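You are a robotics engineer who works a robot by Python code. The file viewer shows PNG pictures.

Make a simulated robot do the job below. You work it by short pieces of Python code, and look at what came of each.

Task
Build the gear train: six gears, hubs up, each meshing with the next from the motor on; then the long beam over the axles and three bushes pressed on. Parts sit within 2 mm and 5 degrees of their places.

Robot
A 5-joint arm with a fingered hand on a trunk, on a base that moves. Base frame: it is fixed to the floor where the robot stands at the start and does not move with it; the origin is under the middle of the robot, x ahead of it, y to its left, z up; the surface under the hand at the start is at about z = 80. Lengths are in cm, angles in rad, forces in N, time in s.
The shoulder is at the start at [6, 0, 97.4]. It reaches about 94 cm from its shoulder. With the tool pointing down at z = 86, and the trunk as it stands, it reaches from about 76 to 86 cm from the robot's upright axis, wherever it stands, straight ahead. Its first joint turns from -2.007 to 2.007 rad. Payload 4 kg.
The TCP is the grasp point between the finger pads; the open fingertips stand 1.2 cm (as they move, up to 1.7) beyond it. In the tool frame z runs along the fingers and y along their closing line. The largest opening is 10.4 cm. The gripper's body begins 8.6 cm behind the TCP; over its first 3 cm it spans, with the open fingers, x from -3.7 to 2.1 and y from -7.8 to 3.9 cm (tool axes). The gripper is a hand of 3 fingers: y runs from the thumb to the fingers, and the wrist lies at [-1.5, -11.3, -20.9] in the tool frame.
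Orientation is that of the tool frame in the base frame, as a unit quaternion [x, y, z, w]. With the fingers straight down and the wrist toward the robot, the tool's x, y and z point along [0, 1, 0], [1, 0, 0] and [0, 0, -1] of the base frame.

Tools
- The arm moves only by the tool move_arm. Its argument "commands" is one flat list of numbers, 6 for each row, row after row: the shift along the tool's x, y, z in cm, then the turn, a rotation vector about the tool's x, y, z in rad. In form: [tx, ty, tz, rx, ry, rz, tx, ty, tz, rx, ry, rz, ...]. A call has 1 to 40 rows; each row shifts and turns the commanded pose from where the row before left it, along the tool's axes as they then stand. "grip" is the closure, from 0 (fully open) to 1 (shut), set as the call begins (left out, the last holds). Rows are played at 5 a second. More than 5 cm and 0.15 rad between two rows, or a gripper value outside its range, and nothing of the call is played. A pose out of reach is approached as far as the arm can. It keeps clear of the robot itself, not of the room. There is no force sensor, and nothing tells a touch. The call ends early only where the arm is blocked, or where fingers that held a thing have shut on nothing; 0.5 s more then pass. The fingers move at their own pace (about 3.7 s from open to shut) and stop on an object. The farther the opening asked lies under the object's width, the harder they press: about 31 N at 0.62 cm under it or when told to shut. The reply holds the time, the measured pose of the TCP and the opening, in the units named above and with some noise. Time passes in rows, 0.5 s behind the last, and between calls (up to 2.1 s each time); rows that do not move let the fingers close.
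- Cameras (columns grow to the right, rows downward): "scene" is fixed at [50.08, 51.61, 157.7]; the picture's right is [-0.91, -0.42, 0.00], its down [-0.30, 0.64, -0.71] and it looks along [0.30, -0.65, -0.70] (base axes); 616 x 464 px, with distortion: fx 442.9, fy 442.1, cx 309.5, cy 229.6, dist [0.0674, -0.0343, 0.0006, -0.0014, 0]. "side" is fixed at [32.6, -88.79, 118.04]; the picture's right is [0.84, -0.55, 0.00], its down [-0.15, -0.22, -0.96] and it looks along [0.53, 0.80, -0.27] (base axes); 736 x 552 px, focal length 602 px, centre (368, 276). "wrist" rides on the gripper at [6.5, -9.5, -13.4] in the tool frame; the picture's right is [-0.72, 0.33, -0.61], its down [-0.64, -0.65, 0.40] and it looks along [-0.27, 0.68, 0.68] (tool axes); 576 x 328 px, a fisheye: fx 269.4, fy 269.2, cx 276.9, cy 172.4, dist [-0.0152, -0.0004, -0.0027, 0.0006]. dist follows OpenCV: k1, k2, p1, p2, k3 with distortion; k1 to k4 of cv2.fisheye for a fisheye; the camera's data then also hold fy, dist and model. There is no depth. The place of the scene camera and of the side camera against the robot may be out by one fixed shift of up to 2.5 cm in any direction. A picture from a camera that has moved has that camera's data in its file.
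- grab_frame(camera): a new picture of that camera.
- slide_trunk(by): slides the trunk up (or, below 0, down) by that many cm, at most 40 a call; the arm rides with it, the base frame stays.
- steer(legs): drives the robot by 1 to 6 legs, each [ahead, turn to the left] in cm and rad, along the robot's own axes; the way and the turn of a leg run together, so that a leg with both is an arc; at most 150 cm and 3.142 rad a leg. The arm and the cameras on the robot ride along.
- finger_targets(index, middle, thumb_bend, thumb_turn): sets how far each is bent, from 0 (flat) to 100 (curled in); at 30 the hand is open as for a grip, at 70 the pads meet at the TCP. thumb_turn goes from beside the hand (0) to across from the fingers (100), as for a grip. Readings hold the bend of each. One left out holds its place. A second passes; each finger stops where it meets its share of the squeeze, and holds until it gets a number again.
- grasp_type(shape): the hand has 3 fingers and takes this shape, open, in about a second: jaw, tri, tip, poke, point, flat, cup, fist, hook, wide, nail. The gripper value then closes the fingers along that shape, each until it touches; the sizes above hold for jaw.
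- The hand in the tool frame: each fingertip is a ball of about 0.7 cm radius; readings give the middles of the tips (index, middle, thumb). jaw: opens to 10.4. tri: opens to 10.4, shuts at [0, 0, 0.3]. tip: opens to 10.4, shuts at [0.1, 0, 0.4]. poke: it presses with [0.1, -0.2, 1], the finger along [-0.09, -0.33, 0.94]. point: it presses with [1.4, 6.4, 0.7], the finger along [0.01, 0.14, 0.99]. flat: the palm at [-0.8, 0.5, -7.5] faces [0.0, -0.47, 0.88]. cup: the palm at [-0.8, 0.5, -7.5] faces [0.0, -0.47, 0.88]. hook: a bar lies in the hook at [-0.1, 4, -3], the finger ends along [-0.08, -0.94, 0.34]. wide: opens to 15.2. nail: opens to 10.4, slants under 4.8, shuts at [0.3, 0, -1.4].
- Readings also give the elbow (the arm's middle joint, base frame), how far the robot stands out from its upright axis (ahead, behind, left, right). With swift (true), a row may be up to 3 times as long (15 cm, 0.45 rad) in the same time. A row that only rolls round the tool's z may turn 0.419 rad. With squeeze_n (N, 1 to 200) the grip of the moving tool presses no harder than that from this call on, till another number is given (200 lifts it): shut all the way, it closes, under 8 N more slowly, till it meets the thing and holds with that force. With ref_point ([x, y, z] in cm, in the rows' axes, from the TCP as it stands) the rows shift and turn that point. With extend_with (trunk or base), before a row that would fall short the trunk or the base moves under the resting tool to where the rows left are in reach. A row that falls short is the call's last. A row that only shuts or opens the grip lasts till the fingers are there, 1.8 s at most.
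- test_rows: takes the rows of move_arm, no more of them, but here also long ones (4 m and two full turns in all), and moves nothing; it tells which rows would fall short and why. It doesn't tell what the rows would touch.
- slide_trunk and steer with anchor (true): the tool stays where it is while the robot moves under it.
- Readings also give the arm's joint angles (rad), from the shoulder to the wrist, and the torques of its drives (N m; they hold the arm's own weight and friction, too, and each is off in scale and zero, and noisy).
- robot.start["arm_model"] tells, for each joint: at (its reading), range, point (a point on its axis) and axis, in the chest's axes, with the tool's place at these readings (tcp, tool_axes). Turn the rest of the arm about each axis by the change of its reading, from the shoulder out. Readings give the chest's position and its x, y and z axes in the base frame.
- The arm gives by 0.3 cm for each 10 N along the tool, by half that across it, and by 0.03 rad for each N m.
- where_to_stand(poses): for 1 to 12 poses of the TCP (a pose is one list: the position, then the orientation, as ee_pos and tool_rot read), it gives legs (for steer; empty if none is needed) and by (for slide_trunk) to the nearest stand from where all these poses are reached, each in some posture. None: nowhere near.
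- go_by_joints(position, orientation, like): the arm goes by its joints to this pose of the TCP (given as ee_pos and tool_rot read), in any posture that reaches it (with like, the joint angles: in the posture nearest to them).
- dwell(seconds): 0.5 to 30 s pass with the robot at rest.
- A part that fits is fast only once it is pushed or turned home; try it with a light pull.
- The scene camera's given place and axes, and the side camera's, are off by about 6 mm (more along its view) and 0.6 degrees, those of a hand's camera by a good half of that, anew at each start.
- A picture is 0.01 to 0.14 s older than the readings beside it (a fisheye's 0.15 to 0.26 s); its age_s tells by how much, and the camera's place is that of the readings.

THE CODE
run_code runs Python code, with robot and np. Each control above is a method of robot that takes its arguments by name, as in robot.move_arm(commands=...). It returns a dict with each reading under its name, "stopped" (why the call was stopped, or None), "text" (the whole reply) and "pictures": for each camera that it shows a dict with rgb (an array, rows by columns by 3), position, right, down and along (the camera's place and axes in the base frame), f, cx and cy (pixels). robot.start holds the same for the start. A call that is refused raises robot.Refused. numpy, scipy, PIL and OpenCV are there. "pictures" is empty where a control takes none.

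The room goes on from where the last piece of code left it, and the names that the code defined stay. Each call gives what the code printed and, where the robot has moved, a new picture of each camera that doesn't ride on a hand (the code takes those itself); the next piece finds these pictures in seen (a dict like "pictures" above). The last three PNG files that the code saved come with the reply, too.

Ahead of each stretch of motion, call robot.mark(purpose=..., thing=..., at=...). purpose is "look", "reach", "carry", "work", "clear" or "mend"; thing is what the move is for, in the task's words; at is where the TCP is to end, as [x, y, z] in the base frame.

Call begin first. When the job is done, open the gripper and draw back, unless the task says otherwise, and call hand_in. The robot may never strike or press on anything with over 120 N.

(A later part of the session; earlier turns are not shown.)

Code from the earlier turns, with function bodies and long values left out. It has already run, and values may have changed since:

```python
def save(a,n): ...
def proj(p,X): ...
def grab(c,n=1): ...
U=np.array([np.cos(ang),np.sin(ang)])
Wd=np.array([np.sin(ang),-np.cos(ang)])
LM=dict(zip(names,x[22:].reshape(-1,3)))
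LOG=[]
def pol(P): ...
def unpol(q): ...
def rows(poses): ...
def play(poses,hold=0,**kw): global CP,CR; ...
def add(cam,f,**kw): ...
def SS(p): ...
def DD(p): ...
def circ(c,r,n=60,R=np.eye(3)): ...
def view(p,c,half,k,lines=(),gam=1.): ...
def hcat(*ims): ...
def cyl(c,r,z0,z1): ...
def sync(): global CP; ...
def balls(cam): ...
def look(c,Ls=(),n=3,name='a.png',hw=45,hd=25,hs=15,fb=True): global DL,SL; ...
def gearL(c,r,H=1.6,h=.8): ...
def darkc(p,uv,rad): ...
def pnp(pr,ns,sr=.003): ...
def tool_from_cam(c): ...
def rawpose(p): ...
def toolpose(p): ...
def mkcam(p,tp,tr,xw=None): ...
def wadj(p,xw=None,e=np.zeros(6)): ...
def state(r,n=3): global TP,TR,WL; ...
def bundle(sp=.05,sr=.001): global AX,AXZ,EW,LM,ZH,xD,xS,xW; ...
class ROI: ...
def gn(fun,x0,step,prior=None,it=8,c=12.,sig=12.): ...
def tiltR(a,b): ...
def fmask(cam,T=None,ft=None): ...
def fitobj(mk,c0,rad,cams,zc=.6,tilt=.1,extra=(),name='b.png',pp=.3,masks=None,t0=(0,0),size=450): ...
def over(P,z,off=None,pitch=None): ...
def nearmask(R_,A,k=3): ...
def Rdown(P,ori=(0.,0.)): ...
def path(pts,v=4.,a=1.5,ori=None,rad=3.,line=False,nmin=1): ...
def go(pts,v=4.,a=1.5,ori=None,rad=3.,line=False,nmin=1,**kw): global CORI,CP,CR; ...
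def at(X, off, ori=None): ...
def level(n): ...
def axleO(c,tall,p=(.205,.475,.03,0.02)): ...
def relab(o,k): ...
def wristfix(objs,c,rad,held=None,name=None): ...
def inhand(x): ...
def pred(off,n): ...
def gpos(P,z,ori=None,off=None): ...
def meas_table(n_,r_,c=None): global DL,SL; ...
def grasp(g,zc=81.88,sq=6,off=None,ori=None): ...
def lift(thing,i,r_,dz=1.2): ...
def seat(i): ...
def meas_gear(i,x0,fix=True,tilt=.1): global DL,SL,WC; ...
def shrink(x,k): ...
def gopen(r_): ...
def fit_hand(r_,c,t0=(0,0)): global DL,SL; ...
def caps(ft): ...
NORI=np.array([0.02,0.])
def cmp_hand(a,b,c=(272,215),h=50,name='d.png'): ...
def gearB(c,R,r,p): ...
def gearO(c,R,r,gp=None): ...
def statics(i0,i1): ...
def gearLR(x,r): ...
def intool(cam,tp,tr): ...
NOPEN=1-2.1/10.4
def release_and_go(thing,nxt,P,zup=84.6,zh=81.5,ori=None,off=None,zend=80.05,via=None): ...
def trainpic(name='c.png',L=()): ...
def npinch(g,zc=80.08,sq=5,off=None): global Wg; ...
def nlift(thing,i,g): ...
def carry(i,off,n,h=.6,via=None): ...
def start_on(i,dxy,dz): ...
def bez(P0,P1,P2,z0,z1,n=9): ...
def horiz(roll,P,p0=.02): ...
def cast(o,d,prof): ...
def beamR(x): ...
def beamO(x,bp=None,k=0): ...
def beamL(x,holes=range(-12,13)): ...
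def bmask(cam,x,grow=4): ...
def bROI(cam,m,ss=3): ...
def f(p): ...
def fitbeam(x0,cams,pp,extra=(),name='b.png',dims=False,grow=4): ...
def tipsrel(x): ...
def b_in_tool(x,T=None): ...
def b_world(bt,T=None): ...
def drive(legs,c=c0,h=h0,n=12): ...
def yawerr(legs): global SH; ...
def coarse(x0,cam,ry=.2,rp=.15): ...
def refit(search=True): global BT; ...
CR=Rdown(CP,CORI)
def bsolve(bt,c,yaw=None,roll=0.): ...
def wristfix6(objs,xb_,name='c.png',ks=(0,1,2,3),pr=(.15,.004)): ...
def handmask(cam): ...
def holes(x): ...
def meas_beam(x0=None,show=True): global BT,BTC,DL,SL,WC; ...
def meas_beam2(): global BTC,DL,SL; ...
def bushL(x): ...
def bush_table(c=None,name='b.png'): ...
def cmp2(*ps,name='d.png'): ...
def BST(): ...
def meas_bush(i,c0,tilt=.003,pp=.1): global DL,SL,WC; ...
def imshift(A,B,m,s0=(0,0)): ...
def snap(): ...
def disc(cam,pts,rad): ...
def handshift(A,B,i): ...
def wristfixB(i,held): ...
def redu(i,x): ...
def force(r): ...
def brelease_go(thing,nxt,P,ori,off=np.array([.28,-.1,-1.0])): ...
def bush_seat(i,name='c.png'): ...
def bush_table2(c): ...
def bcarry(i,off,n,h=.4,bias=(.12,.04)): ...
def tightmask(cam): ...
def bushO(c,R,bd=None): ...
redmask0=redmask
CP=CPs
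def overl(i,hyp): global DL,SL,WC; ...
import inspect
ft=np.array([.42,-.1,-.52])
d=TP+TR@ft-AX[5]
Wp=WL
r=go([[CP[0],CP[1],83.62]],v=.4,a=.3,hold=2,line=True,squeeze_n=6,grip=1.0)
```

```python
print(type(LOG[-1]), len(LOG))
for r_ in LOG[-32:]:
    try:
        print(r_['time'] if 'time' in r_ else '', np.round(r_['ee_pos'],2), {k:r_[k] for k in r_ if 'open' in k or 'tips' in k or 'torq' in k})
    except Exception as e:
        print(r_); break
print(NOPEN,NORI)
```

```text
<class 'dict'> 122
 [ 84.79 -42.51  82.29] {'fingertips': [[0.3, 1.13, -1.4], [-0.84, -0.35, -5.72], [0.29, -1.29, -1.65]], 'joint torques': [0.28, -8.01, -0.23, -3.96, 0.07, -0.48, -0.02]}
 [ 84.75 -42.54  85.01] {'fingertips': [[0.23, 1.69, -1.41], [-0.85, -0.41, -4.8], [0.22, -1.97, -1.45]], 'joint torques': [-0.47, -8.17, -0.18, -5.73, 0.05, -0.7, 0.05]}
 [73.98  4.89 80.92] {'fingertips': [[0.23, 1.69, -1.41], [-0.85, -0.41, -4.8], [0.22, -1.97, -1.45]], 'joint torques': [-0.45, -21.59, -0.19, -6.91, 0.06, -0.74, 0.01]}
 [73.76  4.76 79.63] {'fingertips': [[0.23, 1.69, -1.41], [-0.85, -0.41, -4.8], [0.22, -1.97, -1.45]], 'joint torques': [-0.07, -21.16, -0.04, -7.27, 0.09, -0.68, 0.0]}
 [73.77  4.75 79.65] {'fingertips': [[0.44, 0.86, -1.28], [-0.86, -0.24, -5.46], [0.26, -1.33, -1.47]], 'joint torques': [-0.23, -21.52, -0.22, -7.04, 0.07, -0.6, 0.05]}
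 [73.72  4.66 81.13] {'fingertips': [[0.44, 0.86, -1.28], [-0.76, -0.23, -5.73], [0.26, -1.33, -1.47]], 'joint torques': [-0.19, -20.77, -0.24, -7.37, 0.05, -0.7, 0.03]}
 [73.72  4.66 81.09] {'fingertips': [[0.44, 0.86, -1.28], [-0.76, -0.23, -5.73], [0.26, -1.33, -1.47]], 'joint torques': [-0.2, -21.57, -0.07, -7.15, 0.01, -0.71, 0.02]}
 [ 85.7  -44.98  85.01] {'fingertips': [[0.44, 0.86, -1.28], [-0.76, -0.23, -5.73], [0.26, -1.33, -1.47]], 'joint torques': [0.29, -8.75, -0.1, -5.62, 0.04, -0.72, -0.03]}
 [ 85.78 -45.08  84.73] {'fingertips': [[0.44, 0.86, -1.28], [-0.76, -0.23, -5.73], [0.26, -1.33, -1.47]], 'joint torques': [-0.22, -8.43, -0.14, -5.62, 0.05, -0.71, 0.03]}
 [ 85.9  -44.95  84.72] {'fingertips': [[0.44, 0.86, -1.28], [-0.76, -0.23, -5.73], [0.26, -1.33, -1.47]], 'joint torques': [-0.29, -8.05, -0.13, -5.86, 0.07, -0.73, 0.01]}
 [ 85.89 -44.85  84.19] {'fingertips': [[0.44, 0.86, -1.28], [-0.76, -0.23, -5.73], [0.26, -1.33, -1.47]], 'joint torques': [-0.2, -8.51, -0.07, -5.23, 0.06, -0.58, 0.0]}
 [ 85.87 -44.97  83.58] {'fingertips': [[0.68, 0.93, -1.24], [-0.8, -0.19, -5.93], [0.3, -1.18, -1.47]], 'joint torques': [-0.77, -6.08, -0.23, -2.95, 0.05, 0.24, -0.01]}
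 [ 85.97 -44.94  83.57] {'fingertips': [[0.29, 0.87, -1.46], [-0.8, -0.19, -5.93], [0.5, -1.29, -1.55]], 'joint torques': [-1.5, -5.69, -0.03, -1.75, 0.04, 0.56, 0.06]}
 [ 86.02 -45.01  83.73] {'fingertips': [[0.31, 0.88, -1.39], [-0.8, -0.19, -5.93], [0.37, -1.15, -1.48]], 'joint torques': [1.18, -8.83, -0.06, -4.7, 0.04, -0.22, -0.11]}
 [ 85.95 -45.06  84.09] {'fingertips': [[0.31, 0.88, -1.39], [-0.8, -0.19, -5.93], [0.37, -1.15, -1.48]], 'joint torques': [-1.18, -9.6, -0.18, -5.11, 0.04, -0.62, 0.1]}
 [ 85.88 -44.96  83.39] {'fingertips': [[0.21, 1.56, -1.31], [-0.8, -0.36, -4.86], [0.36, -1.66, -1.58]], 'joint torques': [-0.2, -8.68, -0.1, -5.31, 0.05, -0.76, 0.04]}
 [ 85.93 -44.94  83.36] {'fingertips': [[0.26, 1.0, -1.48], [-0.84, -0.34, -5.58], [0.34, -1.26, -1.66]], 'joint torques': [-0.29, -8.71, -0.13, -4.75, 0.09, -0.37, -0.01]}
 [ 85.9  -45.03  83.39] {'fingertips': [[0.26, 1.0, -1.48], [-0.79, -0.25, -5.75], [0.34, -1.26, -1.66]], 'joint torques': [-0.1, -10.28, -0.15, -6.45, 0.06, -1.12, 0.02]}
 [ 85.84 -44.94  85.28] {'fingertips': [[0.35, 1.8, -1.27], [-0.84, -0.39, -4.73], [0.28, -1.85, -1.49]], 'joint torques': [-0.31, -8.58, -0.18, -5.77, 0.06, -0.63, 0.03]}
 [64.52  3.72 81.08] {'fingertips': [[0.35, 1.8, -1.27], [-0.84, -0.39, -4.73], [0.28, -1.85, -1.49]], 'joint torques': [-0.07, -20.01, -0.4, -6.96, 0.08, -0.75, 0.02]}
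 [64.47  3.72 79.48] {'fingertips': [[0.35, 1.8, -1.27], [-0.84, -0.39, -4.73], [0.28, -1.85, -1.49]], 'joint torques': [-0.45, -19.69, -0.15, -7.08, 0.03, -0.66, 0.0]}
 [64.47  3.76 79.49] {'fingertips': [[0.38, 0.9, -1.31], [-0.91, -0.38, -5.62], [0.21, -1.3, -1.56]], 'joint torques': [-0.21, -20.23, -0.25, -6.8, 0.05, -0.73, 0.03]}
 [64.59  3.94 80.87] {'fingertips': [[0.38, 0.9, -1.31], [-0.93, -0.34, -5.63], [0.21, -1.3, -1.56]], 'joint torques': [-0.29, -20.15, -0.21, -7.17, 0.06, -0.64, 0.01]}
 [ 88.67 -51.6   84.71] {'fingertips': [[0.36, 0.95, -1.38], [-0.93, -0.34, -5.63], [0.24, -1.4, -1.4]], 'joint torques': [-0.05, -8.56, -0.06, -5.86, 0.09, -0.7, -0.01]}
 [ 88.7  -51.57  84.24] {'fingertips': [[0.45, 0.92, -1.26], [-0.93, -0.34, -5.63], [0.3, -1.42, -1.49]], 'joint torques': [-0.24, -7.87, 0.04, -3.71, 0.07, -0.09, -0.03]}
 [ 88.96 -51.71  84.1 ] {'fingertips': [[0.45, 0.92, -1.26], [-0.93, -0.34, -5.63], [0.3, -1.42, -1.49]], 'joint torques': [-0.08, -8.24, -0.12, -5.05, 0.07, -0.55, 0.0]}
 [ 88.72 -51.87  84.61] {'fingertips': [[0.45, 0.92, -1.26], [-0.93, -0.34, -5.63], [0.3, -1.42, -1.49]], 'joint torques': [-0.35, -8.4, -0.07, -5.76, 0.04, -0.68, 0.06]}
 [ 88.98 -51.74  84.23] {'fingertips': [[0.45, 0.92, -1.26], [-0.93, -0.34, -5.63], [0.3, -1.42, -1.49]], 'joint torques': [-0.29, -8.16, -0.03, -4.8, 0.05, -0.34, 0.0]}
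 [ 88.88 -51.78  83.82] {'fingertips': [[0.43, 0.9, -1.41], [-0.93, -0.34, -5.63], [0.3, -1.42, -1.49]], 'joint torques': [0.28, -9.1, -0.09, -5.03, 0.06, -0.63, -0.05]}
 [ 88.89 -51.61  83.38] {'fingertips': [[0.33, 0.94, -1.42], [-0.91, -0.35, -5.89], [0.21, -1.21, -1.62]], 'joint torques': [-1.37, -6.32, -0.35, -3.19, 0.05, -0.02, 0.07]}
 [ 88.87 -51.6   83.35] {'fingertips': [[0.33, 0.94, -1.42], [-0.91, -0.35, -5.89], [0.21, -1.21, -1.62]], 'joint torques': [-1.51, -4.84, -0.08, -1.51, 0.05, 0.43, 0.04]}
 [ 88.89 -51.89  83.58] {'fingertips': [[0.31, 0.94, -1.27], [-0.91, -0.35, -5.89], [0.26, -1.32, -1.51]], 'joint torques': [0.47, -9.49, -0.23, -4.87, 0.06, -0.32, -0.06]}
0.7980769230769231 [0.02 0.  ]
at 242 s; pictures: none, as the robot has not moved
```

```python
robot.mark(purpose='work',thing='second bush',at=[CP[0],CP[1],83.55])
r=go([[CP[0]-.03,CP[1],83.28]],v=.3,a=.3,hold=1,line=True,squeeze_n=5,grip=.84); force(r)
r=play([],hold=3,grip=1.0,squeeze_n=6); force(r)
r=go([[CP[0],CP[1],83.56]],v=.2,a=.2,hold=1,line=True); force(r)
overl(5,[(0,0,-.9,0,0),(0,0,-.7,0,0)])
```

```text
t 243.0 stop None cmd [ 88.857 -51.641  83.28 ] tcp [ 88.78  -51.799  83.251] ee [88.77, -51.84, 83.24] err(tool) [-0.135 -0.112  0.029] rot [0.0003, 0.001, -0.0001]
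  gap 1.63 bend [73.0, 98.0, 50.0, 100.0] tips [[0.28, 1.65, -1.43], [-0.9, -0.36, -5.34], [0.18, -1.6, -1.46]] q [-0.744, 0.098, 0.0, 2.419, 0.0, -0.021, -0.002] tq [-0.32, -9.17, -0.09, -5.61, 0.05, -0.77, 0.03] chest [42.99, -60.34, 97.35]
dtq [-0.27 -0.61 -0.03  0.25 -0.04 -0.07  0.04] ~N -0.4 lag z -0.029
t 244.5 stop None cmd [ 88.857 -51.641  83.28 ] tcp [ 88.829 -51.8    83.199] ee [88.8, -51.81, 83.17] err(tool) [-0.148 -0.064  0.081] rot [-0.0007, 0.0007, 0.0004]
  gap 0.7 bend [75.0, 98.0, 50.0, 100.0] tips [[0.38, 0.89, -1.39], [-0.89, -0.3, -5.53], [0.25, -1.32, -1.6]] q [-0.744, 0.098, 0.0, 2.417, 0.0, -0.021, 0.0] tq [-0.86, -9.29, -0.29, -4.64, 0.06, -0.17, 0.08] chest [43.01, -60.35, 97.35]
dtq [-0.81 -0.73 -0.23  1.22 -0.03  0.53  0.09] ~N 0.6 lag z -0.081
t 245.7 stop None cmd [ 88.857 -51.641  83.56 ] tcp [ 88.921 -51.786  83.499] ee [88.92, -51.81, 83.5] err(tool) [-0.157  0.028  0.061] rot [-0.0002, 0.0002, -0.001]
  gap 0.58 bend [75.0, 100.0, 50.0, 100.0] tips [[0.42, 0.9, -1.28], [-0.9, -0.28, -5.78], [0.31, -1.33, -1.5]] q [-0.744, 0.093, 0.0, 2.417, 0.0, -0.014, -0.002] tq [-0.21, -9.95, -0.13, -6.45, 0.08, -0.65, 0.04] chest [43.02, -60.33, 97.34]
dtq [-0.16 -1.39 -0.07 -0.59 -0.01  0.05  0.05] ~N -2.4 lag z -0.061
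wrist shift [-0.172  0.081 -0.158]
at 246 s; pictures: scene, side, a.png
```

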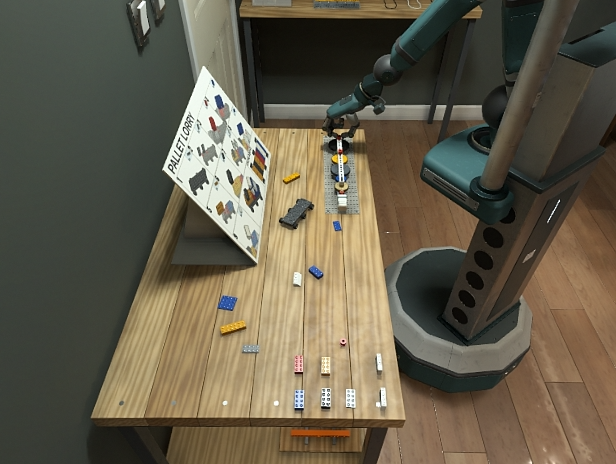

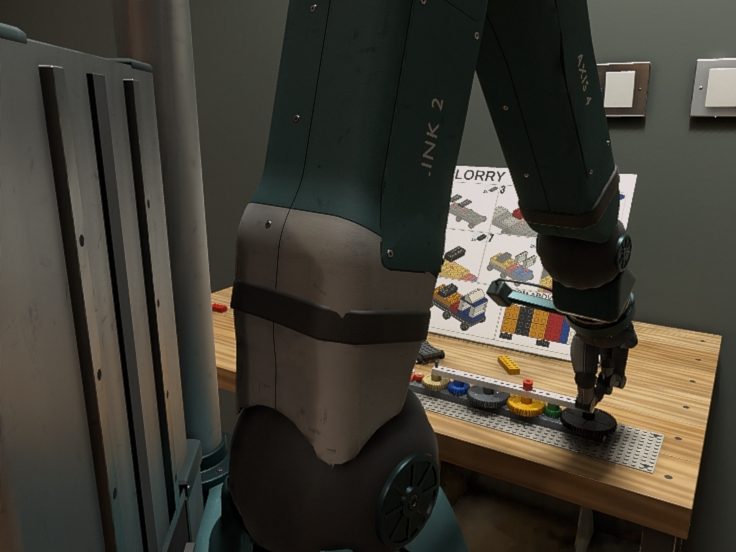

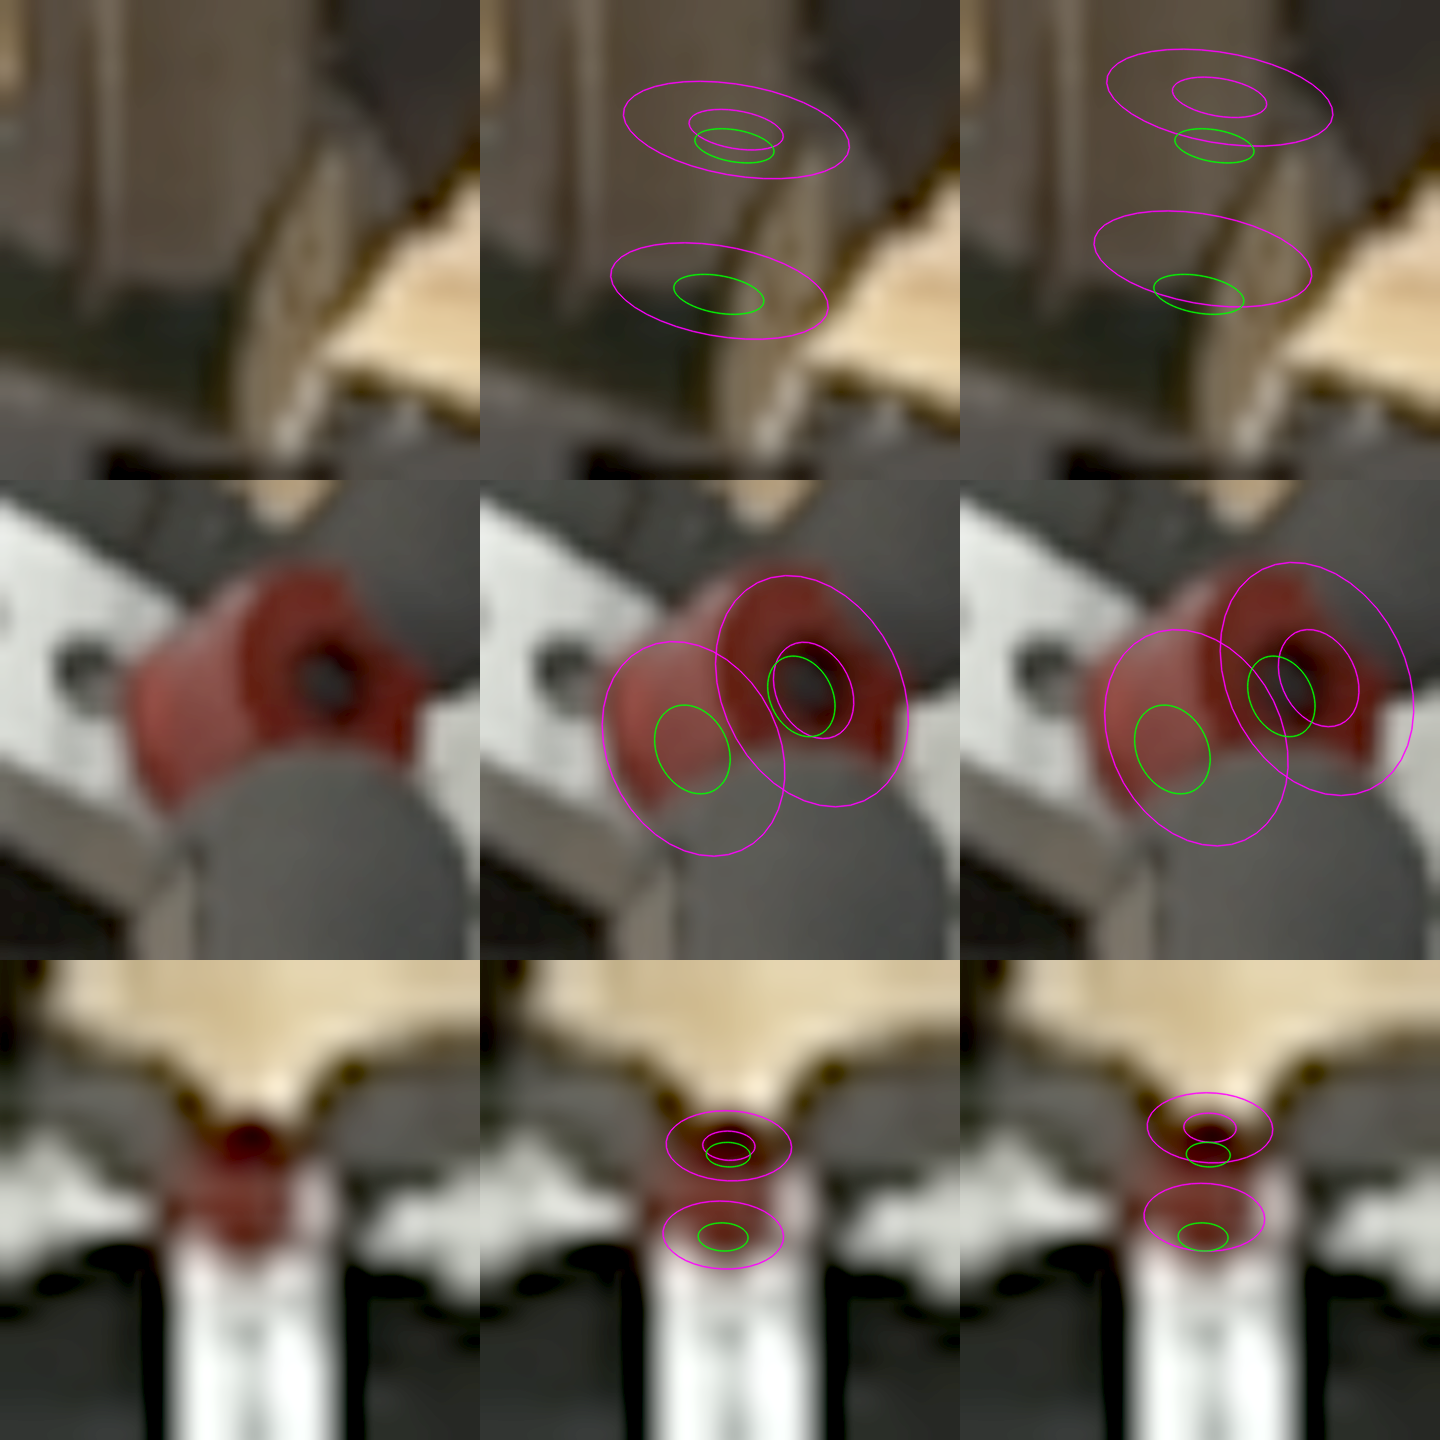

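```python
brelease_go('second bush','third bush',LM['b3'],NORI)
DL=grab('side',6); x6=bush_seat(5,'c.png'); x4=bush_seat(3,'d.png')
g=bush_table(np.r_[LM['b3'][:2]+[0,.1],80.02])
```

```text
t 247.6 stop None cmd [ 88.857 -51.641  85.2  ] tcp [ 88.796 -51.635  85.186] ee [88.79, -51.64, 85.18] err(tool) [ 0.02  -0.057  0.014] rot [-0.0002, 0.0007, -0.0012]
  gap 2.18 bend [72.0, 93.0, 50.0, 100.0] tips [[0.26, 1.8, -1.41], [-0.92, -0.36, -4.75], [0.2, -1.89, -1.46]] q [-0.745, 0.049, 0.0, 2.403, 0.0, 0.044, 0.0] tq [-0.31, -8.31, -0.07, -5.99, 0.09, -0.64, 0.03] chest [42.99, -60.34, 97.35]
t 252.9 stop None cmd [63.81   8.082 81.002] tcp [63.661  7.875 80.914] ee [63.67, 7.82, 80.92] err(tool) [ 0.096 -0.238  0.083] rot [0.0062, 0.0028, -0.0001]
  gap 2.18 bend [72.0, 93.0, 50.0, 100.0] tips [[0.26, 1.8, -1.41], [-0.92, -0.36, -4.75], [0.2, -1.89, -1.46]] q [-1.84, 0.88, 0.0, 1.211, 0.0, 0.391, 0.003] tq [-0.31, -21.94, -0.03, -7.09, 0.05, -0.75, 0.03] chest [42.99, -60.32, 97.35]
fit [ 88.479 -51.199  84.032   0.046  -0.062] sd [0.008 0.007 0.009 0.009 0.01 ] cost 1727.2
bush 6 foot z 84.032 dxy [-0.013  0.001] tilt deg [ 2.612 -3.545]
fit [ 85.557 -44.628  83.996   0.046  -0.06 ] sd [0.008 0.007 0.008 0.009 0.01 ] cost 1426.4
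bush 4 foot z 83.996 dxy [ 0.004 -0.001] tilt deg [ 2.609 -3.414]
bush [63.479  8.09  80.02 ] cost 734 axis in tool [ 0.232  0.186 -1.397] foot in tool [0.225 0.154 0.897]
at 253 s; pictures: scene, side, c.png, d.png, b.png
```

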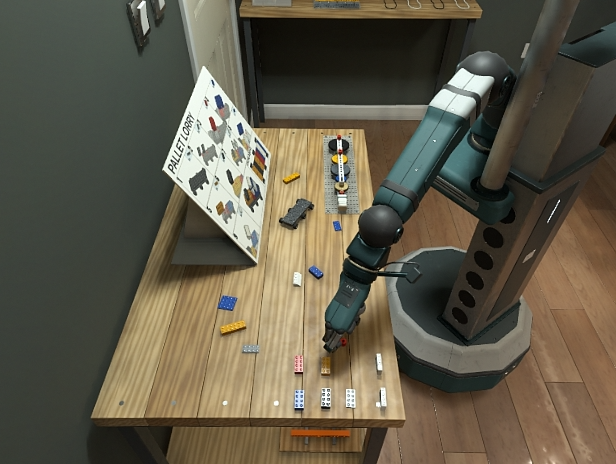

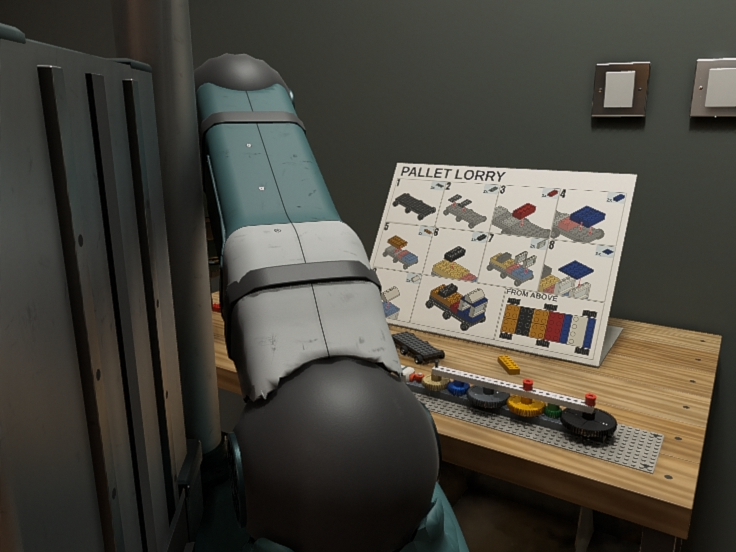

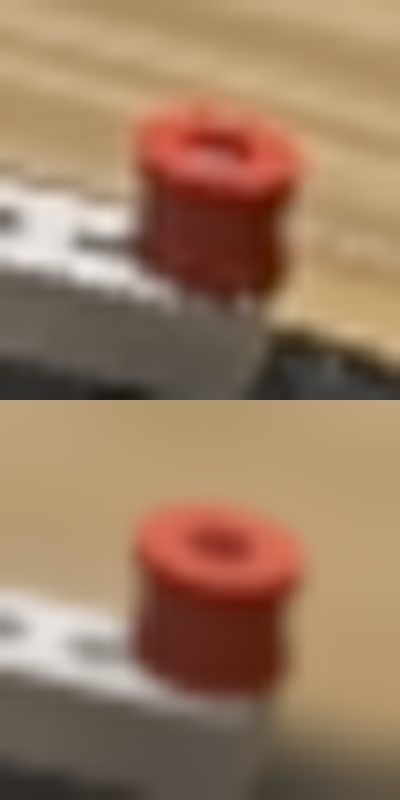

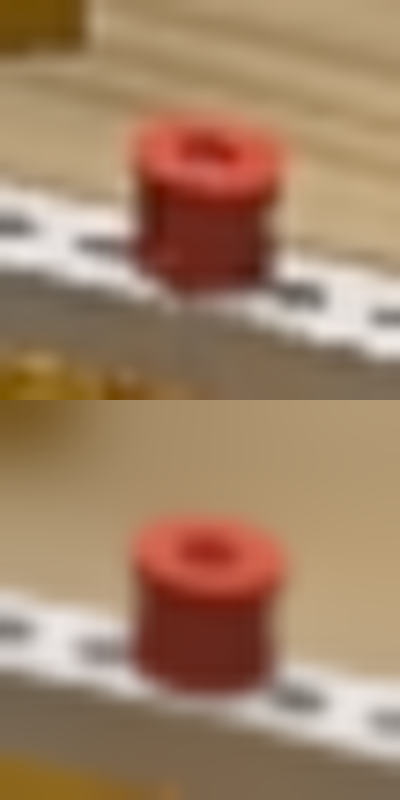

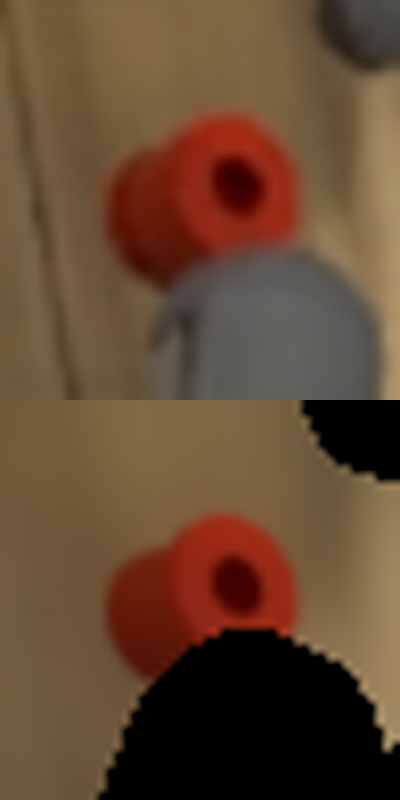

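```python
T=CP+CR@np.array([-.02,.12,0]); T[2]=79.58
r=go([T],v=.6,a=.4,hold=1,line=True)
g=bush_table(g)
ax=TR.T@(g+[0,0,TP[2]+1.4-g[2]]-TP)
if abs(ax[0]-.3)<.13 and abs(ax[1]+.08)<.3:
    r=play([],hold=4,grip=1.0,squeeze_n=5)
    g=bush_table2(g); off,n=TR.T@(g-TP),TR.T@np.array([0,0,1.]); print(off,n)
```

```text
t 254.1 stop None cmd [63.858  8.194 79.58 ] tcp [63.662  7.964 79.478] ee [63.66, 7.94, 79.45] err(tool) [ 0.136 -0.272  0.096] rot [0.0064, 0.0034, 0.0007]
  gap 2.18 bend [72.0, 93.0, 50.0, 100.0] tips [[0.26, 1.8, -1.41], [-0.92, -0.36, -4.75], [0.2, -1.89, -1.46]] q [-1.84, 0.902, 0.0, 1.213, 0.0, 0.365, 0.005] tq [-0.27, -22.09, -0.17, -6.9, 0.03, -0.79, 0.03] chest [42.99, -60.33, 97.35]
bush [63.392  8.066 80.02 ] cost 770 axis in tool [ 0.291  0.054 -1.398] foot in tool [ 0.288  0.043 -0.54 ]
t 255.9 stop None cmd [63.858  8.194 79.58 ] tcp [63.662  7.973 79.503] ee [63.66, 7.95, 79.48] err(tool) [ 0.138 -0.263  0.072] rot [0.0062, 0.0034, 0.0007]
  gap 0.64 bend [75.0, 98.0, 50.0, 100.0] tips [[0.4, 0.97, -1.29], [-0.92, -0.36, -5.51], [0.12, -1.32, -1.63]] q [-1.84, 0.902, 0.0, 1.213, 0.0, 0.365, 0.005] tq [-0.21, -21.39, -0.08, -7.09, 0.08, -0.69, 0.06] chest [42.99, -60.32, 97.35]
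foot in tool [ 0.198 -0.06  -0.517]
[ 0.198 -0.06  -0.517] [ 0.003  0.014 -1.   ]
at 256 s; pictures: scene, side, b.png
```

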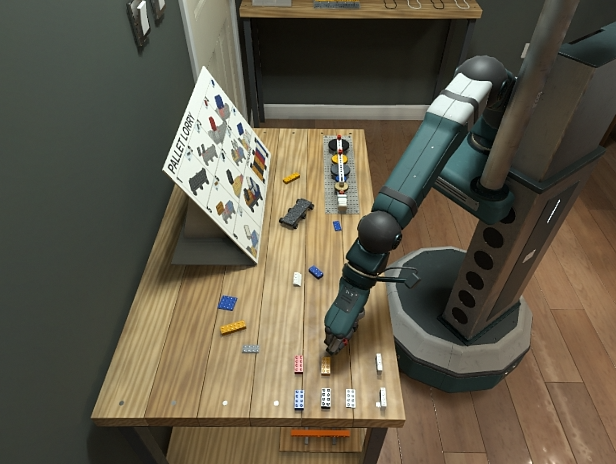

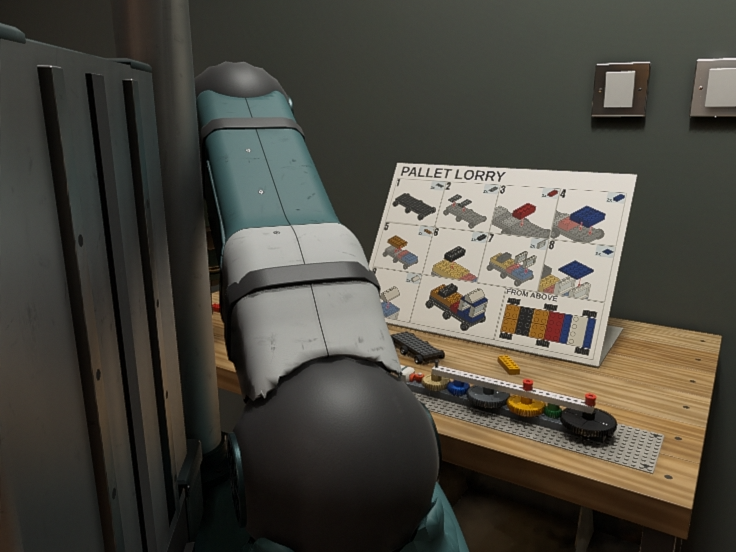

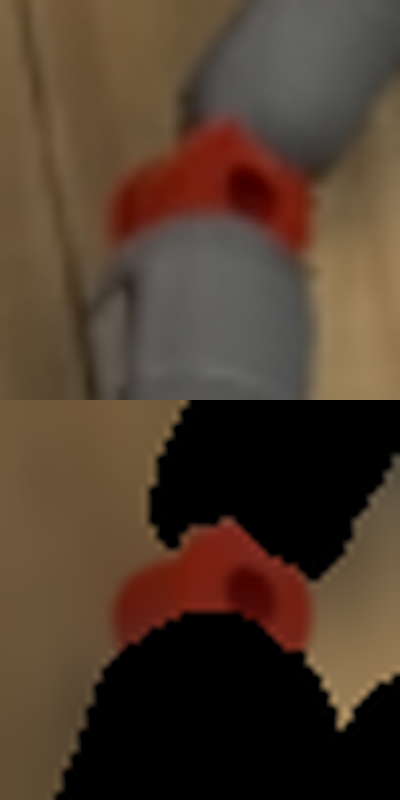

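```python
W0=WL
ori=level(n); T=at(AX[0]+[0,0,.4],off,ori)+np.r_[.12*U+.1*Wd,0]
robot.mark(purpose='carry',thing='third bush',at=[T[0],T[1],84.1])
r=go([CP+[0,0,1.5]],v=.7,a=.3,line=True)
if not r['stopped'] and LOG[-1].get('gripper',None) is None or True:
    cmp2(W0,WL)
    gp=[v for k,v in r.items() if 'gripper' in k or 'width' in k]; print(gp)
    if not r['stopped']:
        x=bcarry(0,off,n,h=.4,bias=(.12,.1)); TQ0=np.array(LOG[-1]['joint torques'])
```

```text
t 257.2 stop None cmd [63.858  8.194 81.08 ] tcp [63.752  8.073 80.945] ee [63.77, 8.07, 80.96] err(tool) [ 0.074 -0.146  0.132] rot [0.006, 0.0031, 0.0004]
  gap 0.64 bend [75.0, 100.0, 50.0, 100.0] tips [[0.4, 0.97, -1.29], [-0.88, -0.26, -5.67], [0.12, -1.32, -1.63]] q [-1.84, 0.885, 0.0, 1.204, 0.0, 0.393, 0.005] tq [-0.36, -21.82, -0.19, -7.34, 0.08, -0.64, 0.06] chest [42.99, -60.32, 97.35]
view px(249,188,12)
view px(249,188,12)
[]
t 261.9 stop None cmd [ 80.983 -33.821  84.685] tcp [ 80.852 -33.978  84.654] ee [80.85, -34.02, 84.64] err(tool) [-0.038 -0.202  0.028] rot [0.0013, 0.0004, -0.0019]
  gap 0.63 bend [75.0, 100.0, 50.0, 100.0] tips [[0.42, 0.88, -1.35], [-0.88, -0.26, -5.67], [0.21, -1.45, -1.57]] q [-1.201, 0.101, 0.0, 2.365, 0.0, 0.017, 0.005] tq [-0.19, -9.23, -0.09, -5.67, 0.02, -0.69, -0.02] chest [42.99, -60.34, 97.35]
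wrist shift [-0.105  0.107 -0.073]
fit [ 80.522 -33.76   85.054   0.001   0.001] sd [0.018 0.005 0.016 0.003 0.003] cost 2968.4
foot vs axle top: u -0.158 w 0.025 z 0.251 | predicted u -0.115 w 0.047 z 0.296 | above beam 1.174 | in tool [ 0.231 -0.097 -0.473]
view px(237,186,9)
view px(416,339,15)
view px(330,165,25)
view px(237,186,9)
view px(416,339,15)
view px(330,165,25)
scene blob u -0.339
at 262 s; pictures: scene, side, b.png, c.png, a.png
```

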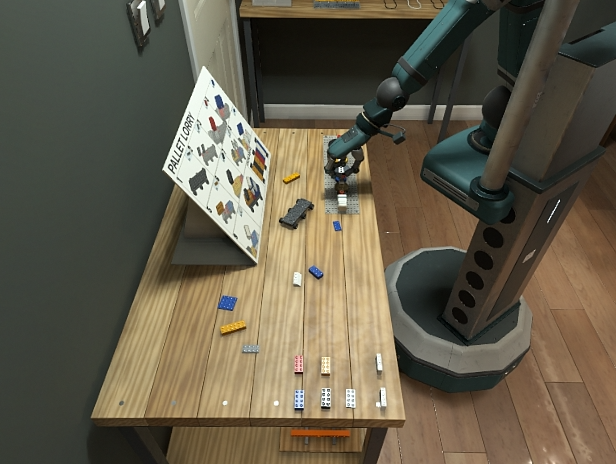

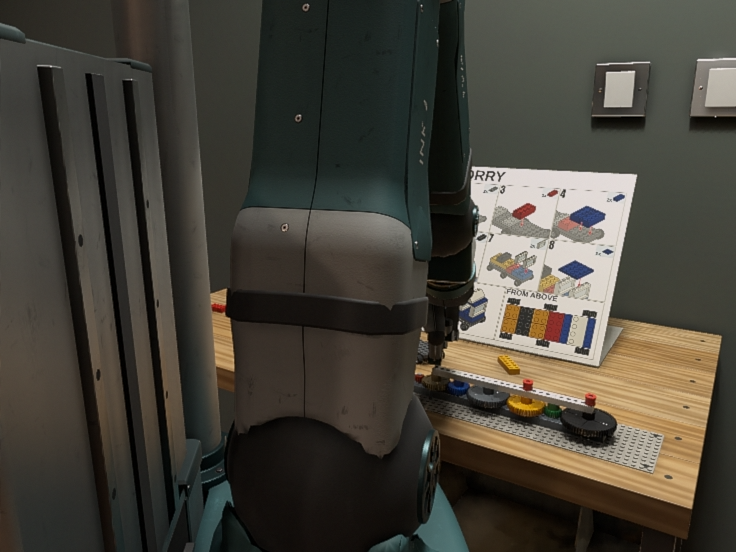

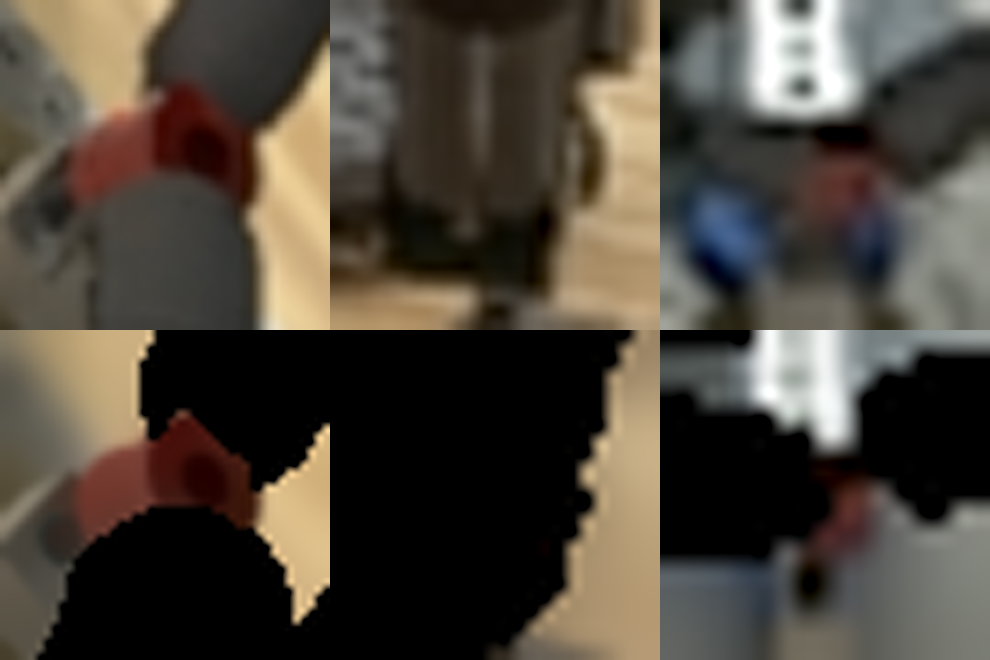

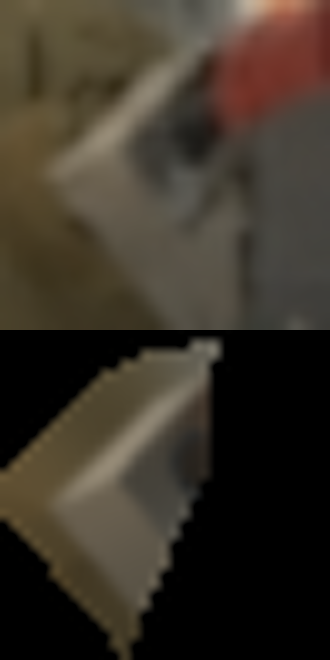

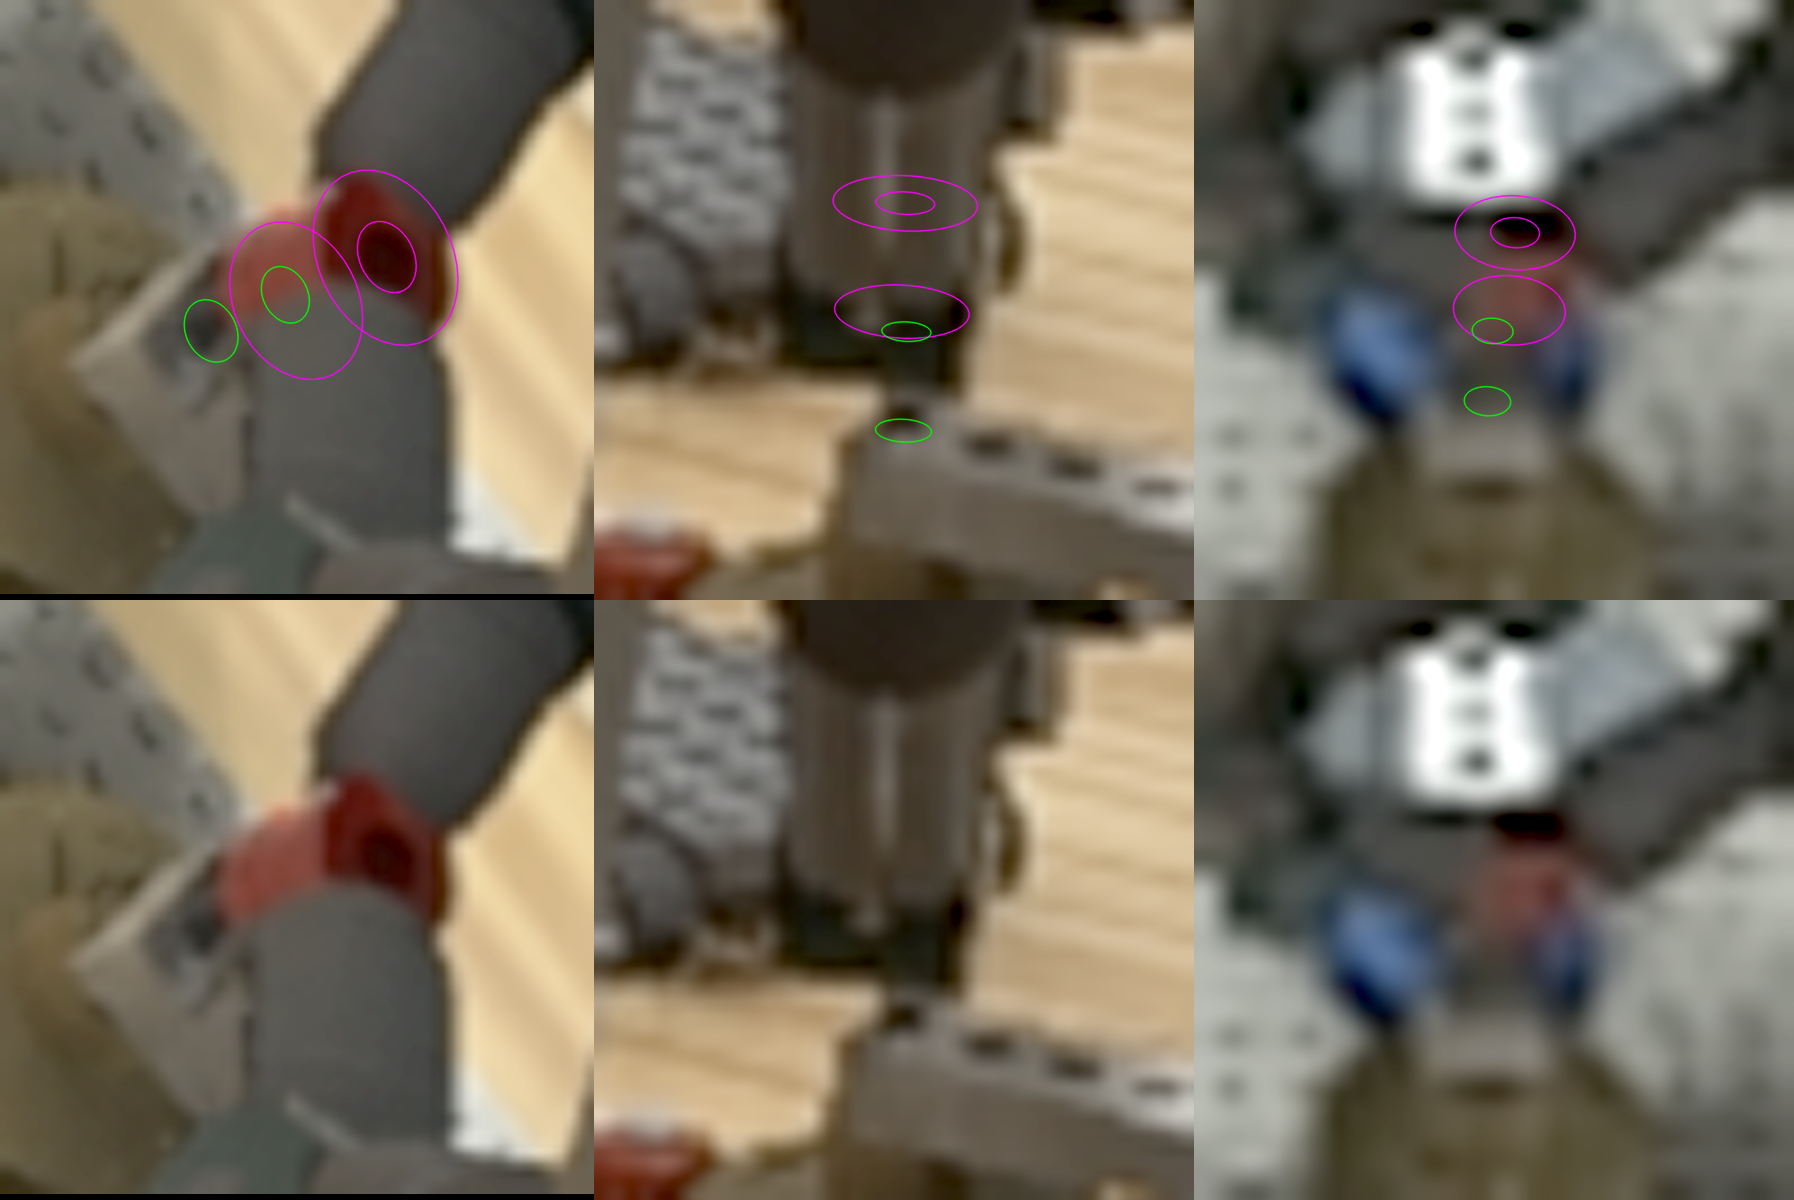

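```python
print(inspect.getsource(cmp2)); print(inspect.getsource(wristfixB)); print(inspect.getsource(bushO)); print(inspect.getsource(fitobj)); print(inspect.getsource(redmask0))
W1=grab('wrist',10)
def crop(w,x0=225,y0=168,wd=48,ht=40,k=14,gam=.6):
    f=w['f32'] if 'f32' in w else w['rgb'].astype(np.float32)
    import cv2
    return (255*(cv2.resize(f[y0:y0+ht,x0:x0+wd],None,fx=k,fy=k,interpolation=cv2.INTER_CUBIC).clip(0,255)/255)**gam).astype(np.uint8)
uv=proj(wadj(W1),TP+TR@(off+[0,0,-.5]))[0]; print(uv)
save(hcat(crop(W0,int(uv[0])-24,int(uv[1])-20),crop(W1,int(uv[0])-24,int(uv[1])-20)),'b.png')
overl(0,[(-.16,.025,.25,0,0),(-.25,-.03,.33,0,0)])
```

```text
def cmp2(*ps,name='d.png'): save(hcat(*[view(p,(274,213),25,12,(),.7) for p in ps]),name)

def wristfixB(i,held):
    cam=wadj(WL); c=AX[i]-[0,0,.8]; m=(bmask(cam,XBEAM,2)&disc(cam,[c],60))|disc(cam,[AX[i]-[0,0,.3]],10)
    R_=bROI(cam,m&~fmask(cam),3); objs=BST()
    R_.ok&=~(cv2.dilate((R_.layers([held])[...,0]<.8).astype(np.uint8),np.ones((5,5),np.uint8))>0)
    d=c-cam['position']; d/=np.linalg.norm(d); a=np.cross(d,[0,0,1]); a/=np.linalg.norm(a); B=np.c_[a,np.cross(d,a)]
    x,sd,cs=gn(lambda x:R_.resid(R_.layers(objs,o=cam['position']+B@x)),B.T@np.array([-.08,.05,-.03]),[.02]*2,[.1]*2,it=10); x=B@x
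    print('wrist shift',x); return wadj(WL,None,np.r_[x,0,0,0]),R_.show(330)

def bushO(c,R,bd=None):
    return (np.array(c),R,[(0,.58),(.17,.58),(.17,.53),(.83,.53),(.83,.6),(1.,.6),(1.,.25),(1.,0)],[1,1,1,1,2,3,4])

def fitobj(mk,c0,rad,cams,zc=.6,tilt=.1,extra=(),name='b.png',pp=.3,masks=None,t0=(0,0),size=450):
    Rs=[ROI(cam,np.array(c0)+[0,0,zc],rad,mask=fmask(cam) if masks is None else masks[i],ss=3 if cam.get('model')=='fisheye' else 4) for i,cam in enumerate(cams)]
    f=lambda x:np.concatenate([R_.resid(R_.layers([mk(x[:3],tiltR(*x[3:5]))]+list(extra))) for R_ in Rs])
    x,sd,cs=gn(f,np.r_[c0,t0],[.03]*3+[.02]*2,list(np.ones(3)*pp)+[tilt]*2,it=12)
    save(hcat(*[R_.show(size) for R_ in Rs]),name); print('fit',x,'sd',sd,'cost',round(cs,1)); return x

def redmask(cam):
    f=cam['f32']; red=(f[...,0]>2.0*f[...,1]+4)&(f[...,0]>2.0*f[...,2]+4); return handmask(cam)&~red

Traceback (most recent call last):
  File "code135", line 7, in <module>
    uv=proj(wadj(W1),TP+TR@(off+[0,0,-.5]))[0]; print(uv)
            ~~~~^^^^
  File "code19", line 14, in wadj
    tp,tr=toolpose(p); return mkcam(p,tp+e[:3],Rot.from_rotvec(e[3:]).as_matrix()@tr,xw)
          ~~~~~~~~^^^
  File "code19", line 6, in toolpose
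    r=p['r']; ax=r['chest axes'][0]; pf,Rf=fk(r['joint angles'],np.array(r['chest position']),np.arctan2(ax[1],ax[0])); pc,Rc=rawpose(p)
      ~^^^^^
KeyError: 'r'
at 262 s; pictures: none, as the robot has not moved
```

```python
W1['r']=WL['r']
uv=proj(wadj(WL),TP+TR@(off+[0,0,-.5]))[0]; print(uv)
save(hcat(crop(W0,int(uv[0])-24,int(uv[1])-20),crop(W1,int(uv[0])-24,int(uv[1])-20),crop(Wp,int(uv[0])-24,int(uv[1])-20)),'b.png')
overl(0,[(-.16,.025,.25,0,0),(-.25,-.03,.33,0,0)])
```

```text
[275.426 216.249]
wrist shift [-0.112  0.105 -0.078]
at 262 s; pictures: a.png
```

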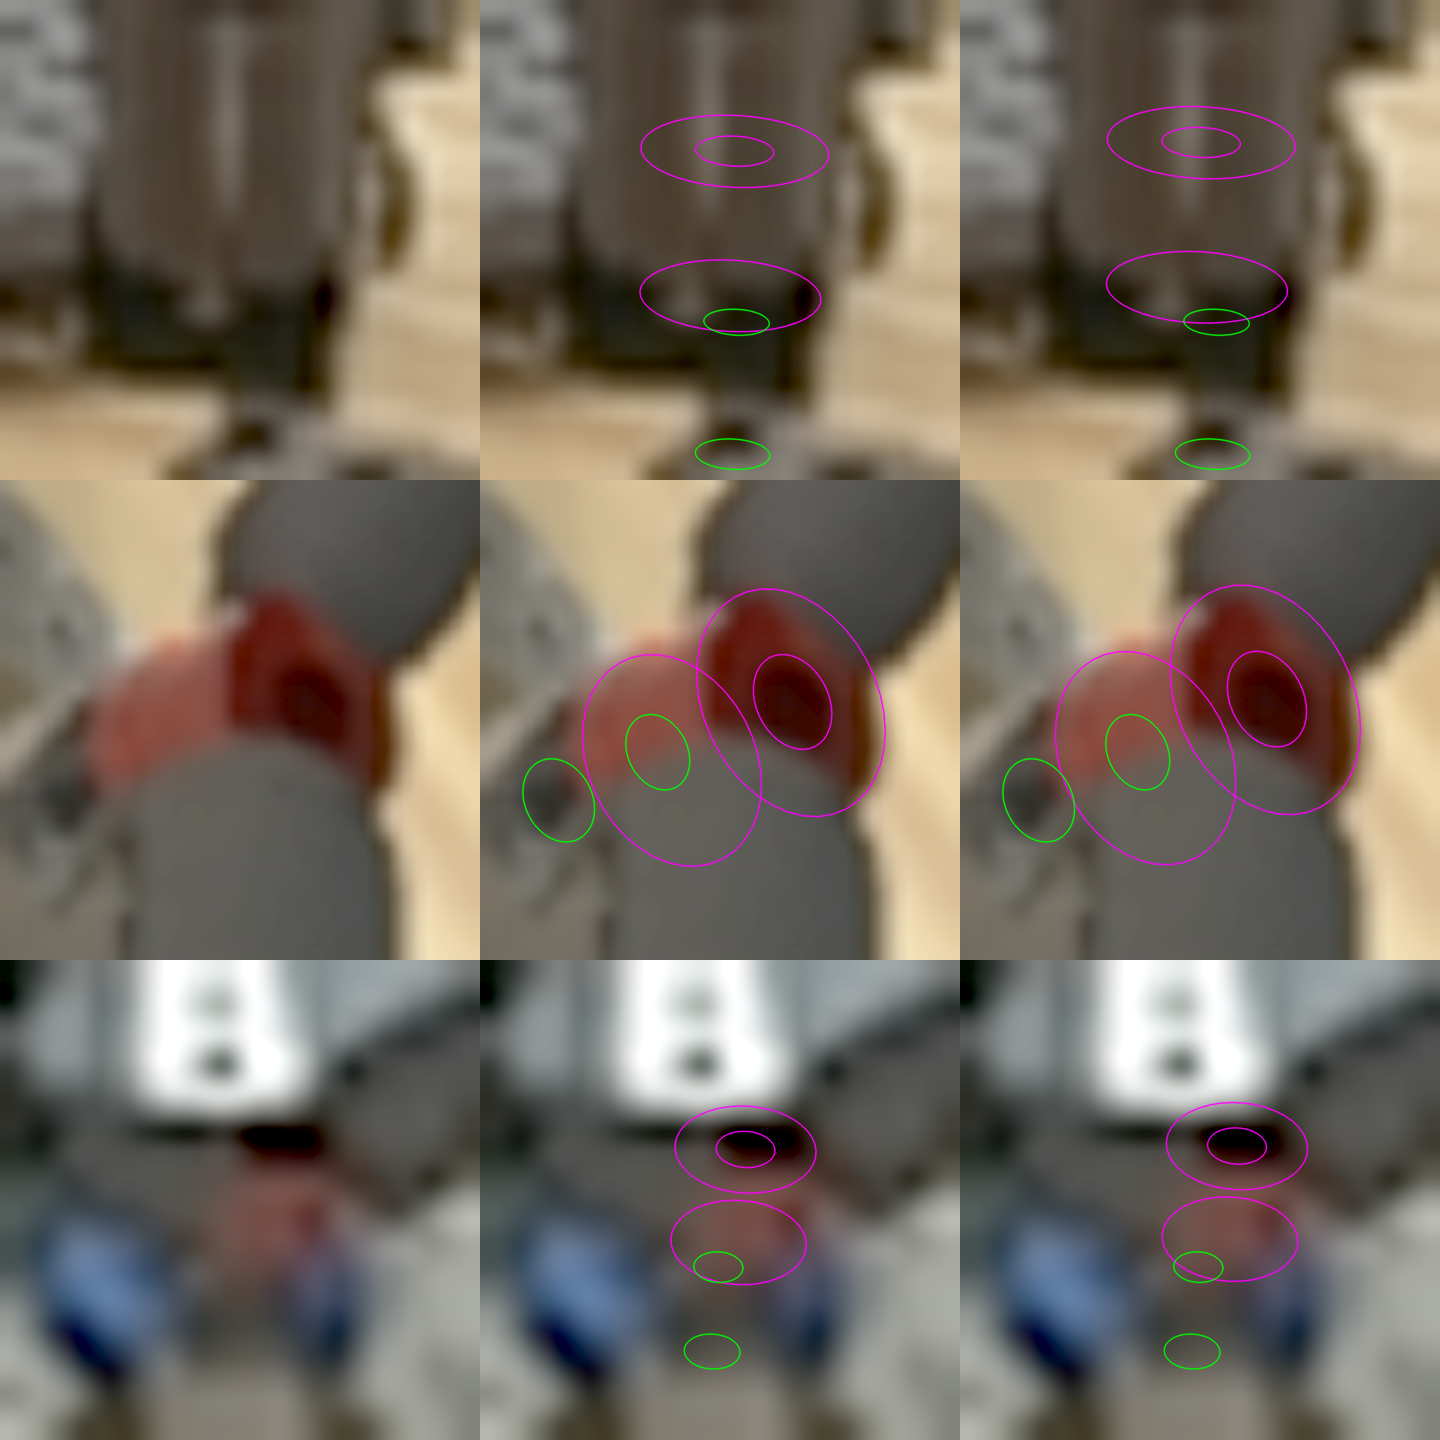

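```python
x0,y0=int(uv[0])-24,int(uv[1])-20
import cv2
def cropo(w,hyp):
    im=crop(w,x0,y0).copy(); cam=wadj(w); tp,tr=toolpose(w)
    for o,nn,col in hyp:
        c=tp+tr@o; a=tr@nn; a/=np.linalg.norm(a); R=tiltR(-a[1],a[0])
        for L in (circ(c,.58,60,R),circ(c+a,.6,60,R),circ(c+a,.25,60,R)):
            p=(proj(cam,L)-[x0,y0]+.5)*14-.5; cv2.polylines(im,[np.round(p*16).astype(np.int32)],True,col,1,cv2.LINE_AA,4)
    return im
h=[(off,n,(255,0,255))]
save(np.vstack([hcat(crop(W0,x0,y0),crop(W1,x0,y0)),hcat(cropo(W0,h),cropo(W1,h))]),'e.png')
```

```text
at 262 s; pictures: e.png
```

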